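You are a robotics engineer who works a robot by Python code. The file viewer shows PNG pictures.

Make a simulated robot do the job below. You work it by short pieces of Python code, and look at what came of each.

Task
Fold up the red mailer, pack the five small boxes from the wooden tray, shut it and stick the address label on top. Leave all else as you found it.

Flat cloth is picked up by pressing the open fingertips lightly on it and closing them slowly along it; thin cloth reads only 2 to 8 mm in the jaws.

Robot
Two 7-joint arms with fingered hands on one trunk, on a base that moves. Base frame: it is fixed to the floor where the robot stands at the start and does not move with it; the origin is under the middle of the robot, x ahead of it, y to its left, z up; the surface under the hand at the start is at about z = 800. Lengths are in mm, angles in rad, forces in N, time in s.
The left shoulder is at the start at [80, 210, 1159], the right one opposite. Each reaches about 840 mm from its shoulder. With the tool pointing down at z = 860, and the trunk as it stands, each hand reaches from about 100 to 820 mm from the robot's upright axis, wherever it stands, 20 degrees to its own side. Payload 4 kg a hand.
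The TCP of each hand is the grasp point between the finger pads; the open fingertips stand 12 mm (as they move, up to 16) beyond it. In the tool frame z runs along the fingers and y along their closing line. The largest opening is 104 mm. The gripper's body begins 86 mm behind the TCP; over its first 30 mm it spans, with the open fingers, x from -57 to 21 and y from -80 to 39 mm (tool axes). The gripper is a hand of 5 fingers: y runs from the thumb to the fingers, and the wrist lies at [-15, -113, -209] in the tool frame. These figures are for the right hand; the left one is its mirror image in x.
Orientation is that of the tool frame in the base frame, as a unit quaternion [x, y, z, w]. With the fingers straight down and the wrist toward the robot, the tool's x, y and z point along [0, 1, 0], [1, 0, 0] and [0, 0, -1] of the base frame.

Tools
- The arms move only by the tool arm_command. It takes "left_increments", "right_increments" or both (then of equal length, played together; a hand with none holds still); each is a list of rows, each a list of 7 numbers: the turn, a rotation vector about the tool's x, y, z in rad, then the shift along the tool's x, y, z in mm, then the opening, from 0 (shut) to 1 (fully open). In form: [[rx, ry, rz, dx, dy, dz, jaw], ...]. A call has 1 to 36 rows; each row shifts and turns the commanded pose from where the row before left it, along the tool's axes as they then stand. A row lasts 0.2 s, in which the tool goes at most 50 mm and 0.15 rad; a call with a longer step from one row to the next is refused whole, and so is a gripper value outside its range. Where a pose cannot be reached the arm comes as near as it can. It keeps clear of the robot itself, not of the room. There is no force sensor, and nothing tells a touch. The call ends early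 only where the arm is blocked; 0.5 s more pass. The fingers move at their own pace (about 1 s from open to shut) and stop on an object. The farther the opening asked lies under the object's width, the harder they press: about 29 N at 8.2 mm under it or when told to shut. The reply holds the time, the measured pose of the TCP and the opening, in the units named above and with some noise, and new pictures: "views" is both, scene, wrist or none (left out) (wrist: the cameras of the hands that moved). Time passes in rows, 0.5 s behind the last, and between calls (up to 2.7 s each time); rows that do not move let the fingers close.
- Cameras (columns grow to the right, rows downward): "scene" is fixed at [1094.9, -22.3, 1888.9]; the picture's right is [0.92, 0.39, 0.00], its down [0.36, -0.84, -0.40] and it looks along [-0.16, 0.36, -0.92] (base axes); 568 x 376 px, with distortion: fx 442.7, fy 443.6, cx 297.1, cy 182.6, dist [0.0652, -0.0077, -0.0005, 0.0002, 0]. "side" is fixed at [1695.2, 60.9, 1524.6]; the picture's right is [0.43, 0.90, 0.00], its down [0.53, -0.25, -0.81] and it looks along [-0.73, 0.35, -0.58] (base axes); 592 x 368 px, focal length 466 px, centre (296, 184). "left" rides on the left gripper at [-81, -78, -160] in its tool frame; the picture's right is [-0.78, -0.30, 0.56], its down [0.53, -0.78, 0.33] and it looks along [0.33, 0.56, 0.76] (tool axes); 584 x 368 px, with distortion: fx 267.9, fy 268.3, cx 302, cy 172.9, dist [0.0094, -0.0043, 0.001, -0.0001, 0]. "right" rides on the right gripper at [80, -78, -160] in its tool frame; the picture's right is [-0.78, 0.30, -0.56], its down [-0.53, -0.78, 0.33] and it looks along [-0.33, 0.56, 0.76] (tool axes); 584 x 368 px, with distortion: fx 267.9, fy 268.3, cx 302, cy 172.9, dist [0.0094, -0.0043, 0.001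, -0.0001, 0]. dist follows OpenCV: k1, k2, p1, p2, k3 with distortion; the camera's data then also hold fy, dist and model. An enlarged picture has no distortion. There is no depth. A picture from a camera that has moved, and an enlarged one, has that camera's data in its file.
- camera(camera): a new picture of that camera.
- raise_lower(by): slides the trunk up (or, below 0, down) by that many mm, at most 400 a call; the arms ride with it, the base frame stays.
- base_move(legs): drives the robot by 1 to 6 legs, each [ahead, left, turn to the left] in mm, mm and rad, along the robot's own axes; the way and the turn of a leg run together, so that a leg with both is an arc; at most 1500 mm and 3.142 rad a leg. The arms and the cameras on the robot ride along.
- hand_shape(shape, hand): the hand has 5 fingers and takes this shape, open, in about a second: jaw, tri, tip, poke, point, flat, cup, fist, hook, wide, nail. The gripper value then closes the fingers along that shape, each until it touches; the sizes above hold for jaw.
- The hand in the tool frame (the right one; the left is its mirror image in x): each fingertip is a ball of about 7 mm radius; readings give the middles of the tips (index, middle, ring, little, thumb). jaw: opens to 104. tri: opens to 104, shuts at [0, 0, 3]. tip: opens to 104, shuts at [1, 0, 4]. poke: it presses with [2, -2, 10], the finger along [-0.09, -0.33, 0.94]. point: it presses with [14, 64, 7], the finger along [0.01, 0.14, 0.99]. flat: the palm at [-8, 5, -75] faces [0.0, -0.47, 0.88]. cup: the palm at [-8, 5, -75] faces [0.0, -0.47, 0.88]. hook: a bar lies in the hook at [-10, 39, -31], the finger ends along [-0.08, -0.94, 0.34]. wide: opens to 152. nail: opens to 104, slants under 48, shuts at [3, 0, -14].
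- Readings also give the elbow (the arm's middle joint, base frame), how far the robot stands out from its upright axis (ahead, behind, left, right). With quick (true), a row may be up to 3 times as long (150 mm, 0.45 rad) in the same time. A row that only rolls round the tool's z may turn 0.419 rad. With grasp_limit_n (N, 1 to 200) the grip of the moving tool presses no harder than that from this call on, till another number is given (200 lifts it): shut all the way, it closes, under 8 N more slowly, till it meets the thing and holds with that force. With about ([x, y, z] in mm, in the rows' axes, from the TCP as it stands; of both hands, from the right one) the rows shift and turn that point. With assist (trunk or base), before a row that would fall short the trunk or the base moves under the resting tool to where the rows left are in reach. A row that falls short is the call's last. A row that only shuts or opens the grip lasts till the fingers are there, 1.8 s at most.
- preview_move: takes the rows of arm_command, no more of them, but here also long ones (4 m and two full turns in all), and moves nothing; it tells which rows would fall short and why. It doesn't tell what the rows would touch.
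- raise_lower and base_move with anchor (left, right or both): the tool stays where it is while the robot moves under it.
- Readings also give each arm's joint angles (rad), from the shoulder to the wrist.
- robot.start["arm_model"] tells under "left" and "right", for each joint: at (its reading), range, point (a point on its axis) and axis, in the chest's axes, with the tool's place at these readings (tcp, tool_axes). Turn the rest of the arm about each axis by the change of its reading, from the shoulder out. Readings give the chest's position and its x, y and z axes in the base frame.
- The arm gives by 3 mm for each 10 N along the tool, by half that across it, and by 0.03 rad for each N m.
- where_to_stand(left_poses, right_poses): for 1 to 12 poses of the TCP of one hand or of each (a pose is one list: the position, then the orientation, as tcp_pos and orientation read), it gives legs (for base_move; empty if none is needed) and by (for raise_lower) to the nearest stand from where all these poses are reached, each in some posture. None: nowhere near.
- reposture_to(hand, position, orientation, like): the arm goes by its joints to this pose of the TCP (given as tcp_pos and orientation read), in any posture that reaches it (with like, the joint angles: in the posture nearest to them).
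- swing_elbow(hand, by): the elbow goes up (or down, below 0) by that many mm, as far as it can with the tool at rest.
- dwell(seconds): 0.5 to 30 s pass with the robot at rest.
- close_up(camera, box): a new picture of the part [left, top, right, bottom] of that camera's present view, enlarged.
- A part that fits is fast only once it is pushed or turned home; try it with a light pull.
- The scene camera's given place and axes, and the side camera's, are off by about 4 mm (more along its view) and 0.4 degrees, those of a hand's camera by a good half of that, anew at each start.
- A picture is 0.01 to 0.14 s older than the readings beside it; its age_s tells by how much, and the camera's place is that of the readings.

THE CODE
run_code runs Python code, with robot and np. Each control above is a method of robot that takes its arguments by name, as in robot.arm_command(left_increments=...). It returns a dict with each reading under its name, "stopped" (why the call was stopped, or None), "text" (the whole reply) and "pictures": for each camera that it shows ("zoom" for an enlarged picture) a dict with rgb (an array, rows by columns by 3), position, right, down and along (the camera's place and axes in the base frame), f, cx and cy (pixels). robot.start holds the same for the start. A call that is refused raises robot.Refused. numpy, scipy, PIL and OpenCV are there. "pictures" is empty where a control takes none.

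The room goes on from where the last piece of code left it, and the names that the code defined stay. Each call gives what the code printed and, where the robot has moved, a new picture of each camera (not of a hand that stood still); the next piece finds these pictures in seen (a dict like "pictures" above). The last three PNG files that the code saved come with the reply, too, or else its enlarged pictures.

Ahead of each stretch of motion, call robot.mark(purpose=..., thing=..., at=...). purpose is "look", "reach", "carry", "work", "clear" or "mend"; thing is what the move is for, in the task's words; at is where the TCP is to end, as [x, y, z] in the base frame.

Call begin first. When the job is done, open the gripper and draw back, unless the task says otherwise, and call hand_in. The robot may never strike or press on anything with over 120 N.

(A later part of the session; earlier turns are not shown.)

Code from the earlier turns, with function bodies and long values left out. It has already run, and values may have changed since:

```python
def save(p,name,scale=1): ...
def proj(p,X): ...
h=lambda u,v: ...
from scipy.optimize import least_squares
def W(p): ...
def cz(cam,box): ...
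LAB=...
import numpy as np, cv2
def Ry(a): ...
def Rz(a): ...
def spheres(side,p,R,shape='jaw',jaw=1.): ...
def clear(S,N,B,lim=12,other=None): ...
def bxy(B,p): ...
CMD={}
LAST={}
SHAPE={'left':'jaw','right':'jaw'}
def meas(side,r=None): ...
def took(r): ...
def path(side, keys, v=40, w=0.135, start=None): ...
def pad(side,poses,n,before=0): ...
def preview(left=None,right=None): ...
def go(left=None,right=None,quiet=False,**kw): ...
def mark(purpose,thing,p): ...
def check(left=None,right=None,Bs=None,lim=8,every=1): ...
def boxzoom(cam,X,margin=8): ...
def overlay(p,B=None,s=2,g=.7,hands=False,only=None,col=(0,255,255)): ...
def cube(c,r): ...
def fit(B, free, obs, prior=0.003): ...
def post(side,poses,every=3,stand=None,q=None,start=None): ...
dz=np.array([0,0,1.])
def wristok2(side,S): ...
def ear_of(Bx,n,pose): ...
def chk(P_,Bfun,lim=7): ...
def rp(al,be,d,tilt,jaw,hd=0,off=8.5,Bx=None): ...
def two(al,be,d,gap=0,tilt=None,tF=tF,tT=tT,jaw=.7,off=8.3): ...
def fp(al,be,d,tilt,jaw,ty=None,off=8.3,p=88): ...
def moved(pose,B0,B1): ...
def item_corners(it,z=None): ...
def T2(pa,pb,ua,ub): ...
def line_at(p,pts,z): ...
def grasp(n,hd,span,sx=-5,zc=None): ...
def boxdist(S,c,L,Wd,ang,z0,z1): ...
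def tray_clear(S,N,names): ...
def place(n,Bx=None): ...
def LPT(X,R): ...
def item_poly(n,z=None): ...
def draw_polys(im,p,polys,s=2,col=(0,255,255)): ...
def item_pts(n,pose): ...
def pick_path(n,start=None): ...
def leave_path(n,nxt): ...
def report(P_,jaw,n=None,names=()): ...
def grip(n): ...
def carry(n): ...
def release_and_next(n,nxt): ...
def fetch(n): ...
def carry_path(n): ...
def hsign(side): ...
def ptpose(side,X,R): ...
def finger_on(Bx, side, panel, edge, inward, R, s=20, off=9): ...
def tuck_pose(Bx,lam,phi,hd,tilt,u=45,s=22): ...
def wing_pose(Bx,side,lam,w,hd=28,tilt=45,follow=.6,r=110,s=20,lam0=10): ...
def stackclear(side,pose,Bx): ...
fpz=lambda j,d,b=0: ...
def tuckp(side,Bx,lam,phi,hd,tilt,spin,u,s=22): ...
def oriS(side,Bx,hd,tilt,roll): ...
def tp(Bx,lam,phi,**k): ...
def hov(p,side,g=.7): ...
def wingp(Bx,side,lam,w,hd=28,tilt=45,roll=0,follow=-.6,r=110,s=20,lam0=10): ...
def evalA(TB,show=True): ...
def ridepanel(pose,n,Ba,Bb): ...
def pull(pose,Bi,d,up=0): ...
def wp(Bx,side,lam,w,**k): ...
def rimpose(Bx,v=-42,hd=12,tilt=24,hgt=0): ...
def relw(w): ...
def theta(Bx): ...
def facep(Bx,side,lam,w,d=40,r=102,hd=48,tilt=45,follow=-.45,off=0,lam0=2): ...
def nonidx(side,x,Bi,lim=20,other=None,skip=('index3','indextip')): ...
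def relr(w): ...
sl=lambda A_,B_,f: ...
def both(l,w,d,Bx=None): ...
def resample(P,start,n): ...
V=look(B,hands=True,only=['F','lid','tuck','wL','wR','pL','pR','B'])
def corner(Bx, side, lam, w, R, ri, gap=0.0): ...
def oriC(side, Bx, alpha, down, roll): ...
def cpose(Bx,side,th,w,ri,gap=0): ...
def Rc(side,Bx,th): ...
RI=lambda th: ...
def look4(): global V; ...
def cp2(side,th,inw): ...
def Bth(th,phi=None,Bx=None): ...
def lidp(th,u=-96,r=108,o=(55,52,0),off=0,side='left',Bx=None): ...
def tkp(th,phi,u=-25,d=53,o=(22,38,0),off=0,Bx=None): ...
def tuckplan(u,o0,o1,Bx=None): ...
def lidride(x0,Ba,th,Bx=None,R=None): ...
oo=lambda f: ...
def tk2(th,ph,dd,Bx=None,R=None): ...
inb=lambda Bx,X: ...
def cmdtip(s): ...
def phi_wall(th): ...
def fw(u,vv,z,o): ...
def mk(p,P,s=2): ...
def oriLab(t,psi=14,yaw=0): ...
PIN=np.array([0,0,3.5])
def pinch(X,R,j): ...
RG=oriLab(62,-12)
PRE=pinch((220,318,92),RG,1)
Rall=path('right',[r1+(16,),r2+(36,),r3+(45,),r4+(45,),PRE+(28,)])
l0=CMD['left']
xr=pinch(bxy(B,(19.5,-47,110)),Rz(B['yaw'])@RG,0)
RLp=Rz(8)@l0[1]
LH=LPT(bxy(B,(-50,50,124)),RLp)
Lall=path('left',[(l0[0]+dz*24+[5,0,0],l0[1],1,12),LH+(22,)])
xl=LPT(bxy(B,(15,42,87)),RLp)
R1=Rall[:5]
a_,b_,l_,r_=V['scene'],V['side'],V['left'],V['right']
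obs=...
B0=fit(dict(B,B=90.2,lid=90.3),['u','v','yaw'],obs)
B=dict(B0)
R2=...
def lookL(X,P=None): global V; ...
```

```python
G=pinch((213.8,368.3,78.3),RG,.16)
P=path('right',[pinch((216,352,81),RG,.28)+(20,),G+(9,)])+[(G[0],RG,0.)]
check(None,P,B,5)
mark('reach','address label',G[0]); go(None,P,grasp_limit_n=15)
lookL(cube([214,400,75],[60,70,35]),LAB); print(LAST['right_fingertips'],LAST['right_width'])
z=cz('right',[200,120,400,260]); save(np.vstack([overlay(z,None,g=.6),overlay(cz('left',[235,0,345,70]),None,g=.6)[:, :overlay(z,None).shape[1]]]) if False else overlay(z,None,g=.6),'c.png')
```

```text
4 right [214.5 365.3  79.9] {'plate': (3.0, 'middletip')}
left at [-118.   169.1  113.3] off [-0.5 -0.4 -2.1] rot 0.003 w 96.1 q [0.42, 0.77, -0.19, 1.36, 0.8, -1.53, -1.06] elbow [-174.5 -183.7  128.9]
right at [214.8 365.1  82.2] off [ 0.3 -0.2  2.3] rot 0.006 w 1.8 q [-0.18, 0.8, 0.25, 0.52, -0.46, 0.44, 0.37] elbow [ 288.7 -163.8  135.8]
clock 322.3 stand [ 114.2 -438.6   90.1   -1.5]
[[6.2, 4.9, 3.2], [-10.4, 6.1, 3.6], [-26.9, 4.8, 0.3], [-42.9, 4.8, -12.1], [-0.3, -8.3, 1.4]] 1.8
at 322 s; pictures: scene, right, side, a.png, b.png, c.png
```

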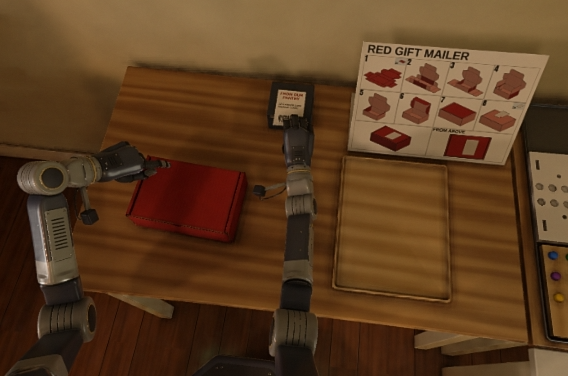

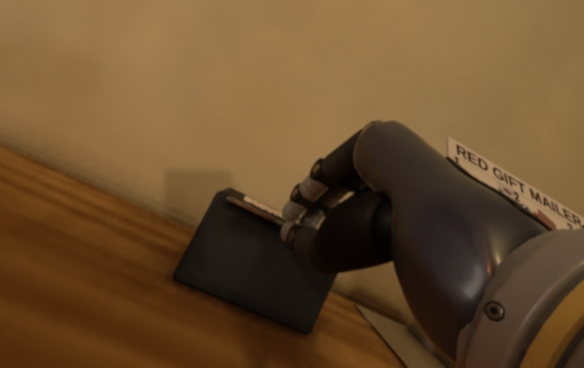

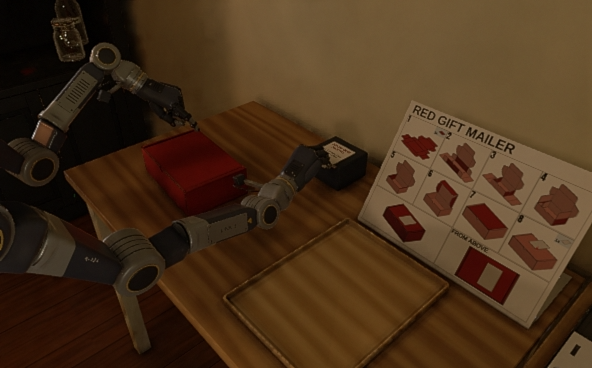

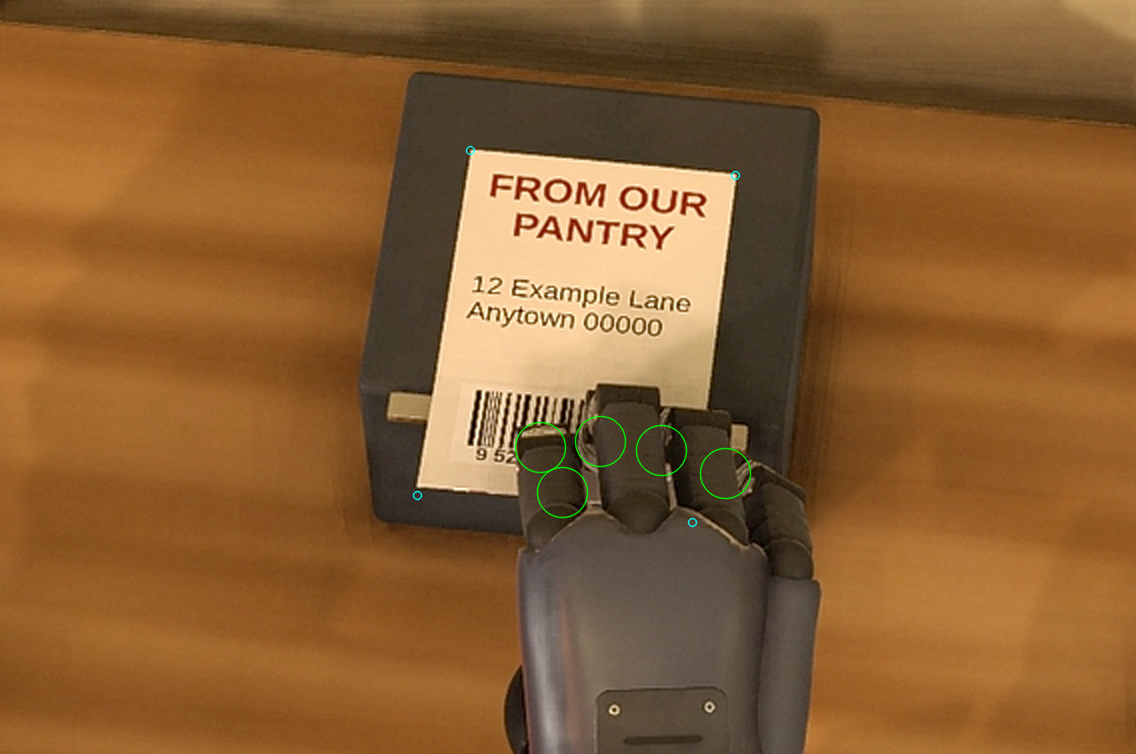

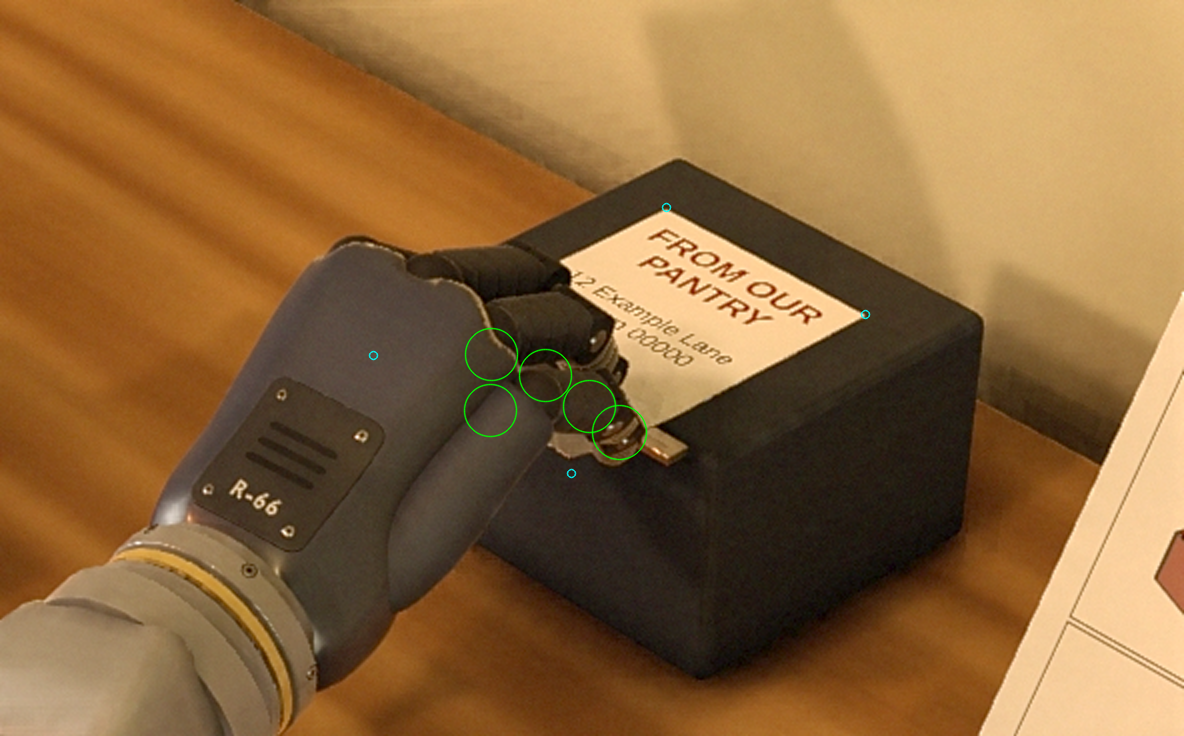

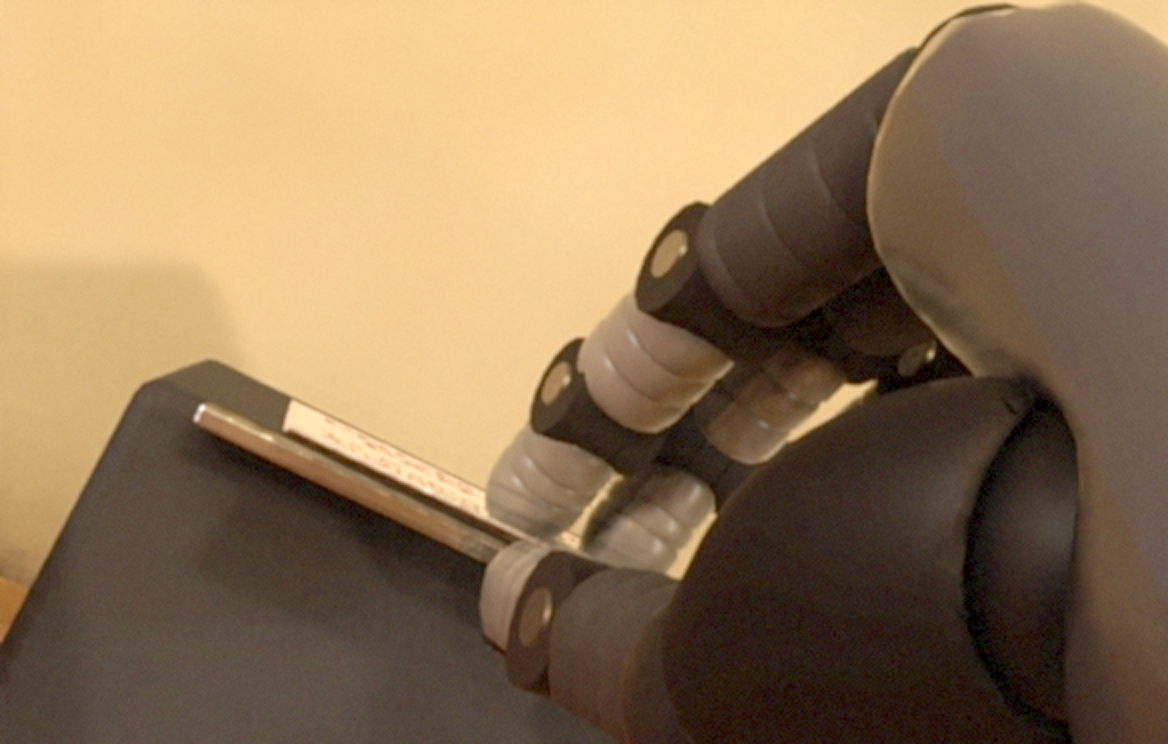

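```python
p0=CMD['right'][0]
P=path('right',[(p0+[0,-3,8],RG,0.,5),(p0+[0,-8,22],RG,0.,7)])
mark('work','address label: peel it off the dispenser',P[-1][0]); go(None,P)
lookL(cube([214,400,80],[60,75,40]),LAB); print(LAST['right_fingertips'],LAST['right_width'])
```

```text
left at [-117.9  169.2  113.3] off [-0.4 -0.3 -2.1] rot 0.003 w 96.1 q [0.42, 0.77, -0.19, 1.36, 0.8, -1.53, -1.06] elbow [-174.5 -183.7  128.9]
right at [215.4 357.2 103.5] off [ 0.9 -0.   1.6] rot 0.006 w 0.7 q [-0.18, 0.75, 0.19, 0.68, -0.48, 0.33, 0.45] elbow [ 288.7 -175.6  127.3]
clock 323.6 stand [ 114.2 -438.6   90.1   -1.5]
[[6.5, 4.3, 3.0], [-9.4, 4.0, 4.8], [-27.3, 2.9, 0.0], [-42.4, 3.2, -11.1], [-0.2, -6.6, 2.5]] 0.7
at 324 s; pictures: scene, right, side, a.png, b.png, c.png
```

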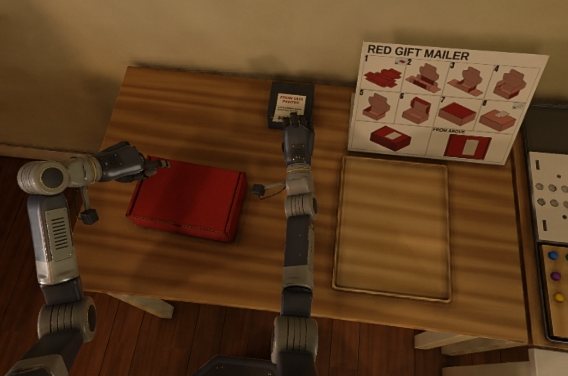

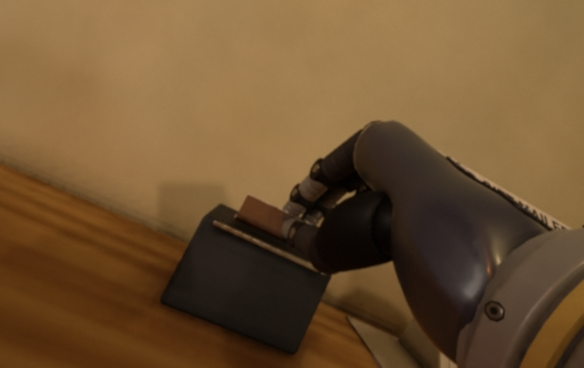

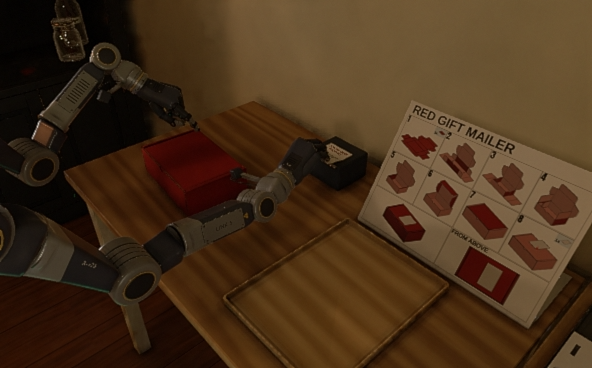

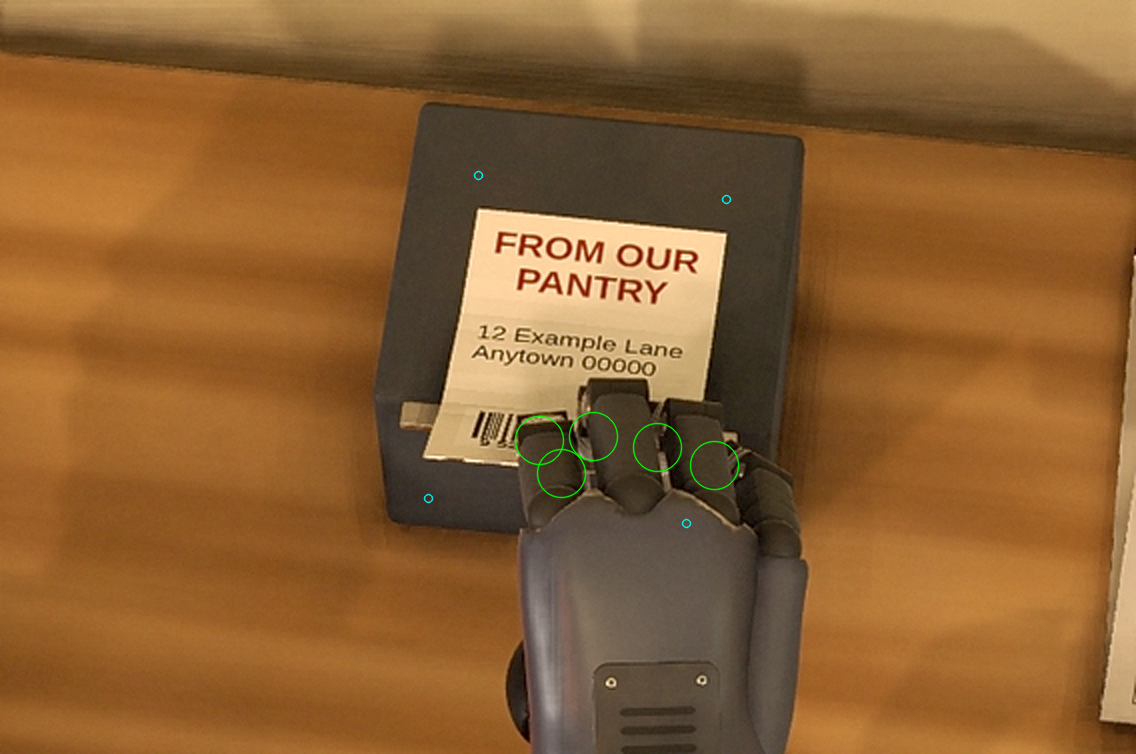

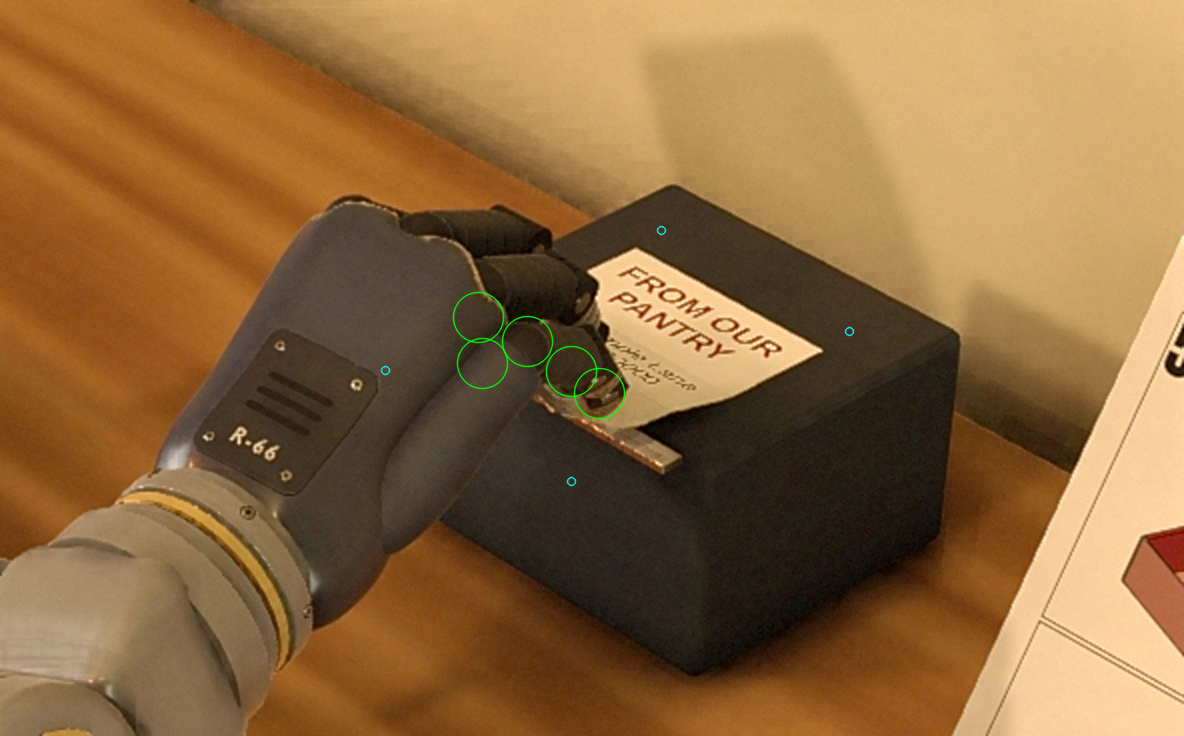

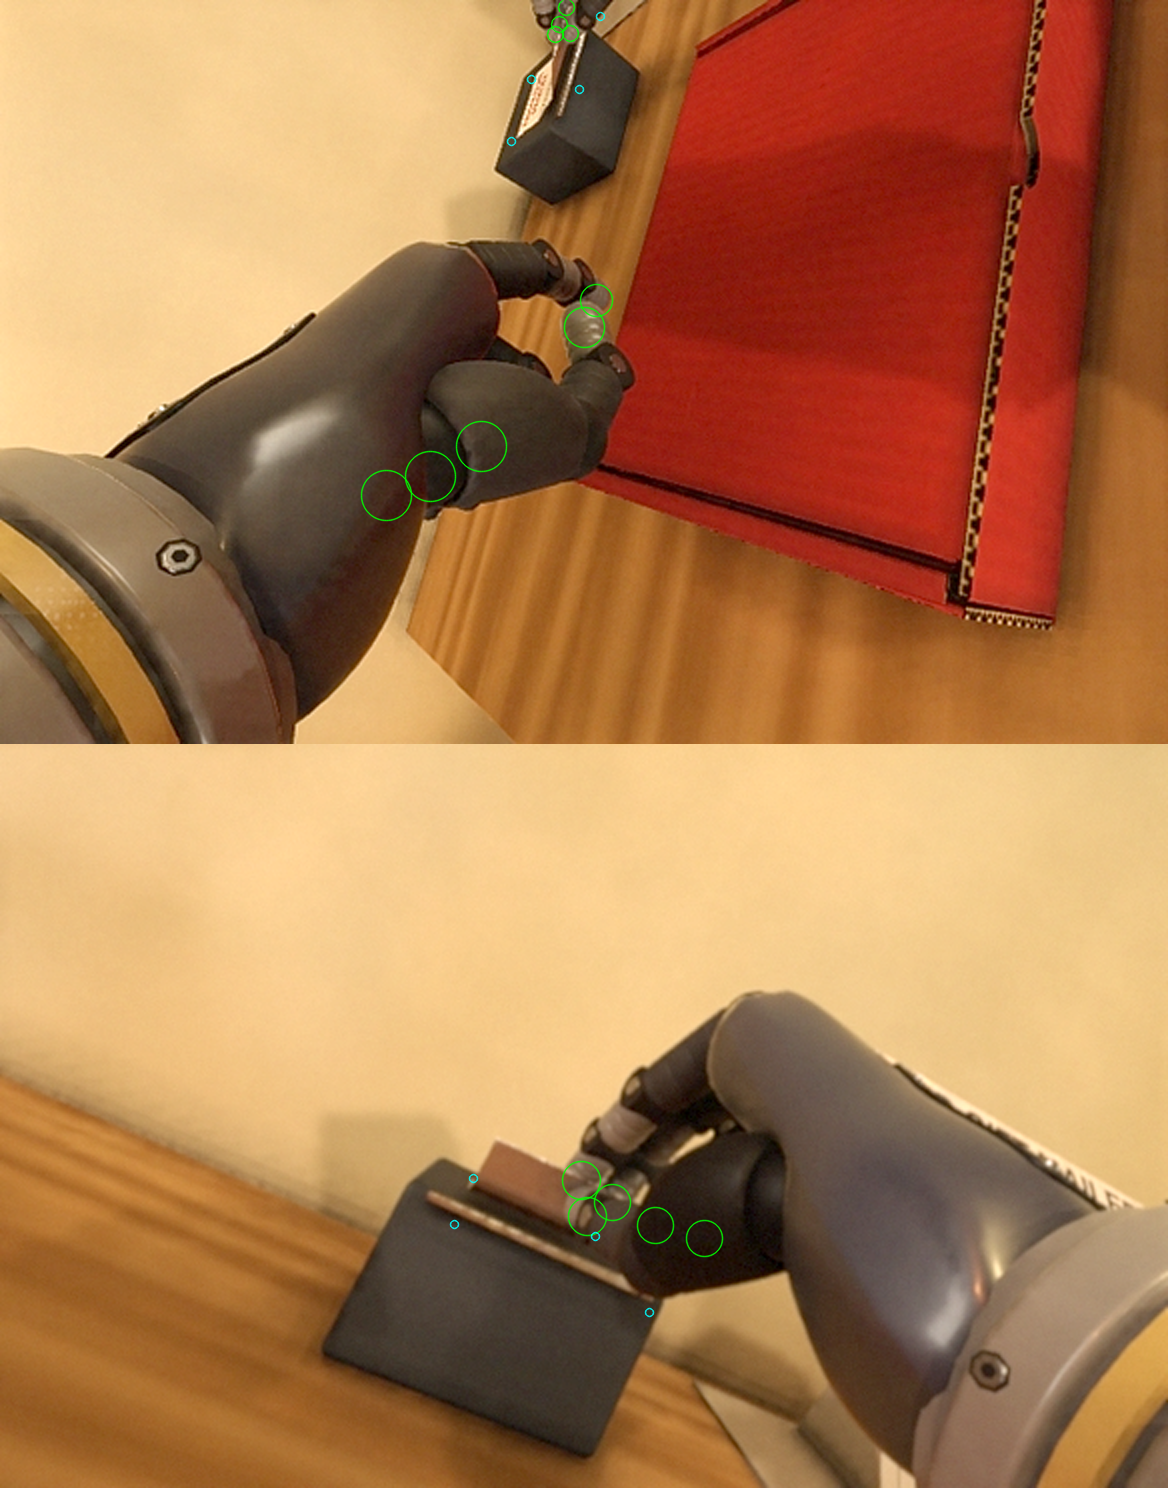

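```python
RP=Rz(B['yaw']+.5)@RG
H1=pinch(bxy(B,(20,-40,190)),RP,0.)
P=path('right',[(np.array([213,338,140.]),RG,0.,20),(np.array([185,285,185.]),RG,0.,34),(np.array([95,165,198.]),sl(RG,RP,.7),0.,40),H1+(28,)])
check(None,P,B,25); post('right',P,4)
mark('carry','address label',H1[0]); go(None,P)
TGT=[bxy(B,(19.5+a,-1+b,79.5)) for a,b in((-38,57),(38,57),(38,-57),(-38,-57))]
lookL(cube(bxy(B,(10,0,130)),[100,90,70]),TGT); print(LAST['right_fingertips'],LAST['right_width'])
```

```text
right 0 [-0.17, 0.72, 0.16, 0.76, -0.49, 0.28, 0.48] elbow [ 290. -179.  120.] wrist [272. 121. 112.] err 0.0
  right 4 [-0.21, 0.51, -0.01, 1.31, -0.53, -0.1, 0.61] elbow [ 299. -234.   86.] wrist [237.  45. 181.] err 0.0
  right 8 [-0.95, 0.33, 0.45, 1.63, -1.25, -0.39, 1.11] elbow [ 255. -320.   68.] wrist [135. -75. 192.] err 0.0
  right 12 [-1.16, 0.35, 0.34, 1.57, -1.55, -0.7, 1.35] elbow [ 244. -332.   69.] wrist [  47. -137.  186.] err 0.0
left at [-118.4  169.1  113.1] off [-0.9 -0.4 -2.3] rot 0.008 w 96.1 q [0.42, 0.77, -0.19, 1.35, 0.8, -1.53, -1.06] elbow [-173.9 -182.7  128.1]
right at [  7.5  95.5 192.6] off [ 1.1 -2.3  1. ] rot 0.005 w 1.3 q [-1.19, 0.36, 0.37, 1.57, -1.57, -0.7, 1.35] elbow [ 242.9 -334.6   70.4]
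clock 326.6 stand [ 114.2 -438.6   90.1   -0.6]
[[6.5, 4.3, 3.0], [-9.4, 4.0, 4.8], [-27.3, 2.9, 0.0], [-43.5, 1.8, -12.2], [-0.2, -6.6, 2.5]] 1.3
at 327 s; pictures: scene, right, side, a.png, b.png, c.png
```

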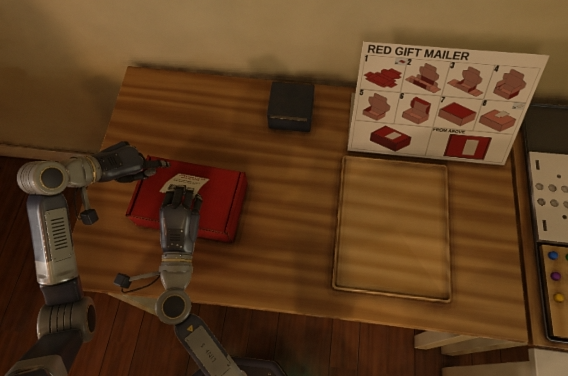

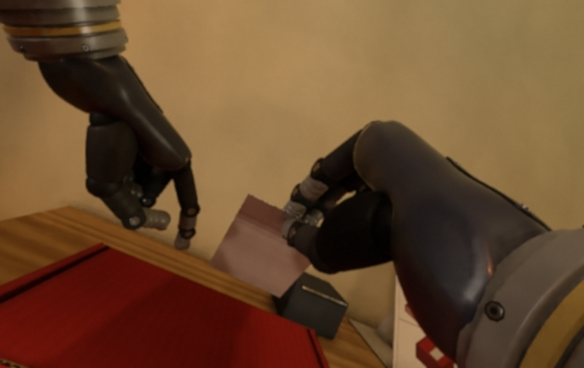

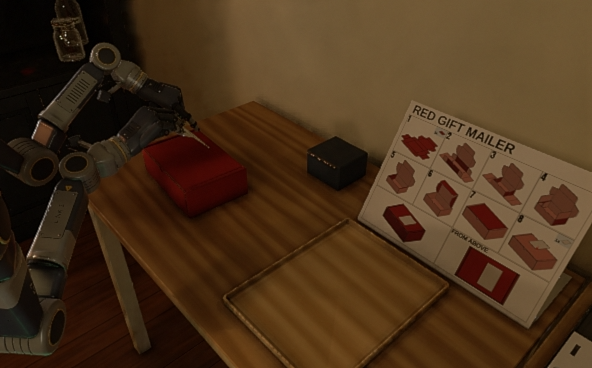

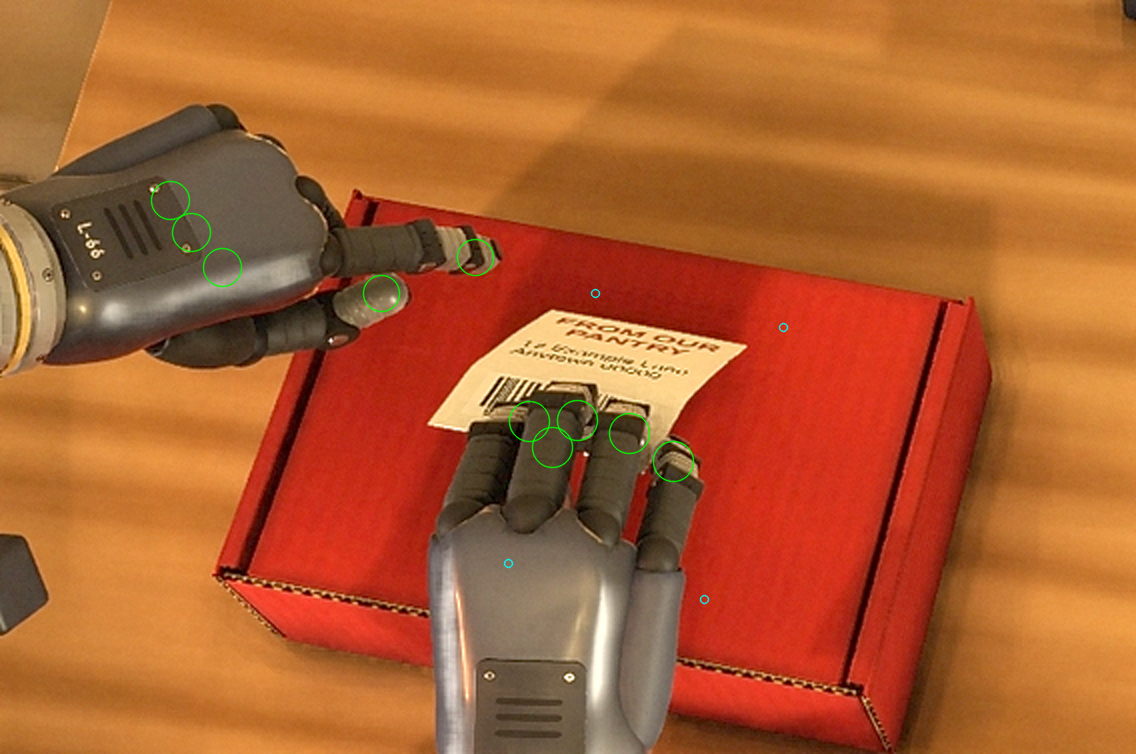

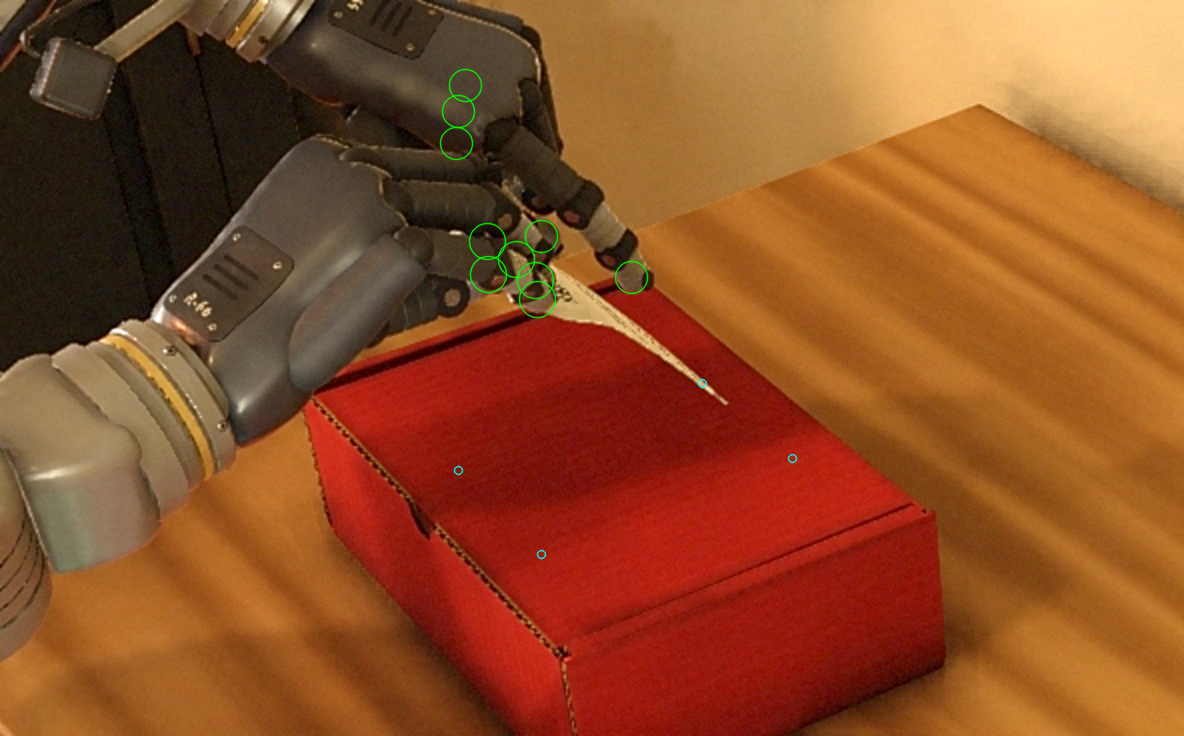

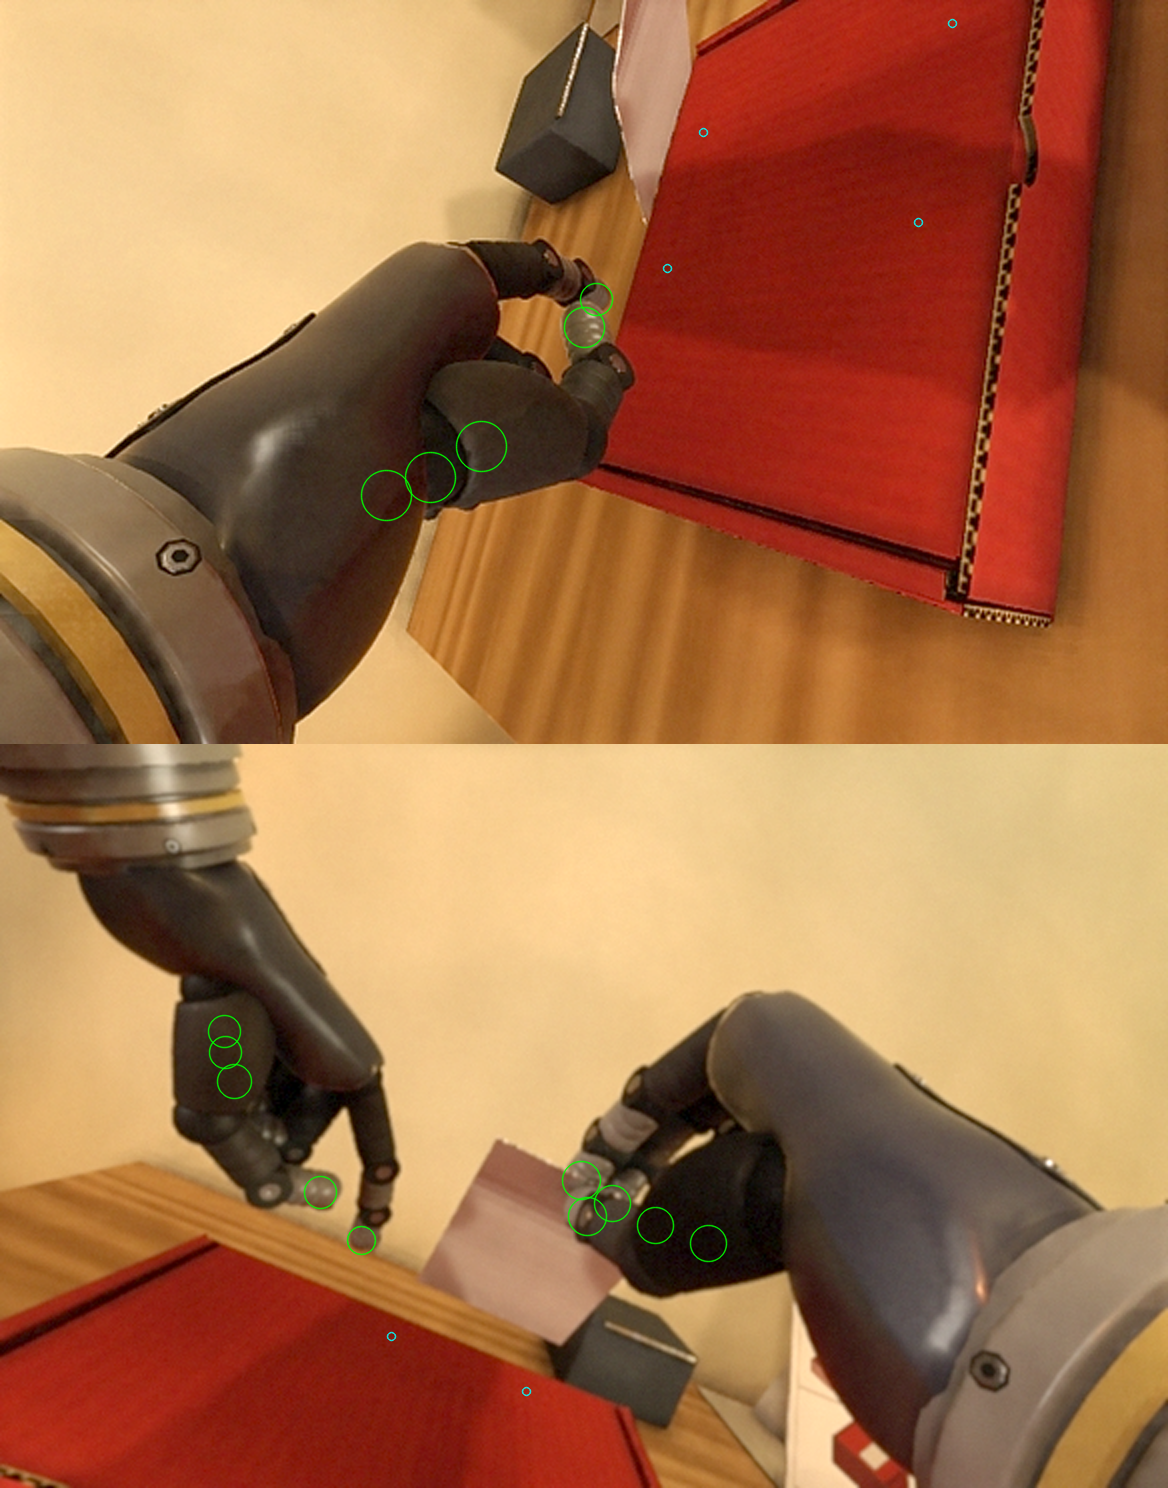

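```python
def tri3(obs,x0):
    f=lambda X:np.concatenate([(proj(p,W(X))[0]-h(*uv))*((W(X)-p['position'])@p['along'])/p['f'] for p,uv in obs])
    s=least_squares(f,np.array(x0,float)); return s.x,np.abs(s.fun).max()
a_,b_,l_,r_=V['scene'],V['side'],V['left'],V['right']
FL,e1=tri3([(a_,(551,309)),(l_,(646,223)),(r_,(421,537))],[0,180,130]); FR,e2=tri3([(a_,(748,345)),(b_,(727,404)),(l_,(692,68)),(r_,(564,601))],[0,180,130]); NL,e3=tri3([(a_,(428,424)),(r_,(500,395))],[0,100,190])
pm,Rm=meas('right'); pin=pm+Rm@PIN
for n_,X,e in(('FL',FL,e1),('FR',FR,e2),('NL',NL,e3),('pin',pin,0)): print(n_,inb(B,X),round(e,1))
print('width',np.linalg.norm(FR-FL),'chord',np.linalg.norm(FL-NL),'cmd pin',inb(B,CMD['right'][0]+CMD['right'][1]@PIN))
print('thumb',inb(B,pm+Rm@np.array(LAST['right_fingertips'][4])))
```

```text
FL [-19.1  30.9 117.8] 0.7
FR [ 56.9  30.6 116.4] 0.6
NL [-18.2 -49.6 196.7] 0.0
pin [ 21.3 -42.2 191. ] 0
width 76.02250876906723 chord 112.75155788152159 cmd pin [ 20. -40. 190.]
thumb [ 21.7 -46.1 185.6]
at 327 s; pictures: none, as the robot has not moved
```

```python
VF=55.5; ZL=79.7
def lay(dv,hh,R=RP,j=0.): return pinch(bxy(B,(20.5,VF-dv+1.5,ZL+hh-1)),R,j)
RP2=Rz(B['yaw'])@Ry(-.8)@Rz(-B['yaw'])@RP
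P=path('right',[lay(72.5,84,RP2)+(16,),lay(73,74,RP2)+(8,),lay(83.5,58,RP2)+(10,),lay(91.5,42,RP2)+(10,),lay(97,28,RP2)+(9,)])
L=pad('left',path('left',[LPT(bxy(B,(12,46,108)),RLp)+(16,)]),len(P),before=len(P)-4)
check(L,P,B,18); preview(L,P); post('right',P,20)
```

```text
8 left [-56.  162.2  99.4] {'other': (38.2, 'thumb2/indextip')}
8 right [  6.9  97.7 108.3] {'F': (14.5, 'thumb2'), 'lid': (14.0, 'thumbtip'), 'tuck': (15.3, 'thumb2'), 'other': (38.2, 'indextip/thumb2')}
9 rows: every row is in reach
  right 0 [-1.15, 0.36, 0.38, 1.51, -1.61, -0.65, 1.42] elbow [ 241. -330.   72.] wrist [  49. -122.  173.] err 0.0
  right 8 [-1.14, 0.27, 0.32, 1.38, -1.83, -0.73, 1.74] elbow [ 267. -340.   64.] wrist [  48. -137.  104.] err 0.0
at 327 s; pictures: scene, side
```

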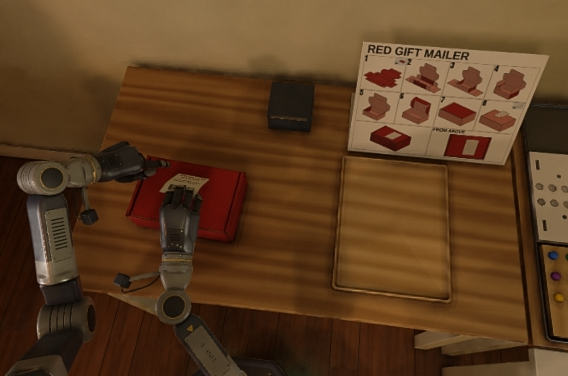

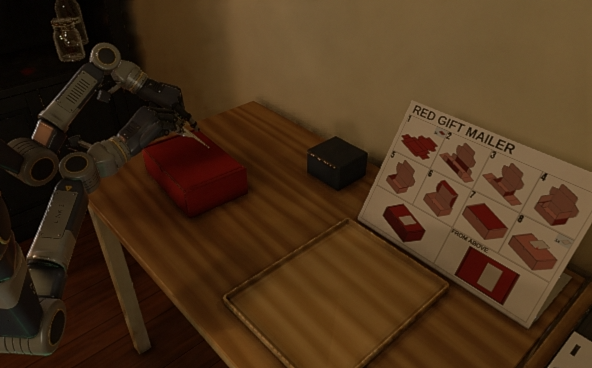

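```python
print([np.round(r,2).tolist() for r in robot.start['arm_model']['right']['range']])
mark('carry','address label: lay it on the lid',P[-1][0]); go(L,P)
lookL(cube(bxy(B,(15,0,95)),[85,85,35]),TGT); print(LAST['right_fingertips'],LAST['right_width'])
```

```text
[[-1.87, 1.87], [-1.15, 2.16], [-2.57, 2.57], [0.03, 2.57], [-2.86, 2.86], [-2.01, 2.01], [-3.0, 3.0]]
left at [-55.2 162.2  99.2] off [ 0.8  0.1 -0.2] rot 0.004 w 96.1 q [0.32, 0.69, -0.23, 1.44, 0.73, -1.46, -0.95] elbow [-150.3 -195.2  114.3]
right at [  8.6  97.2 110.8] off [ 1.7 -0.5  2.5] rot 0.004 w 0.0 q [-1.12, 0.28, 0.29, 1.38, -1.82, -0.74, 1.74] elbow [ 268.6 -340.2   63.7]
clock 328.9 stand [ 114.2 -438.6   90.1   -1.1]
[[5.1, 3.9, 3.0], [-11.8, 3.2, 2.7], [-27.3, 2.9, 0.0], [-43.5, 1.8, -12.2], [0.3, -7.0, 1.9]] 0.0
at 329 s; pictures: scene, right, left, side, a.png, b.png, c.png
```

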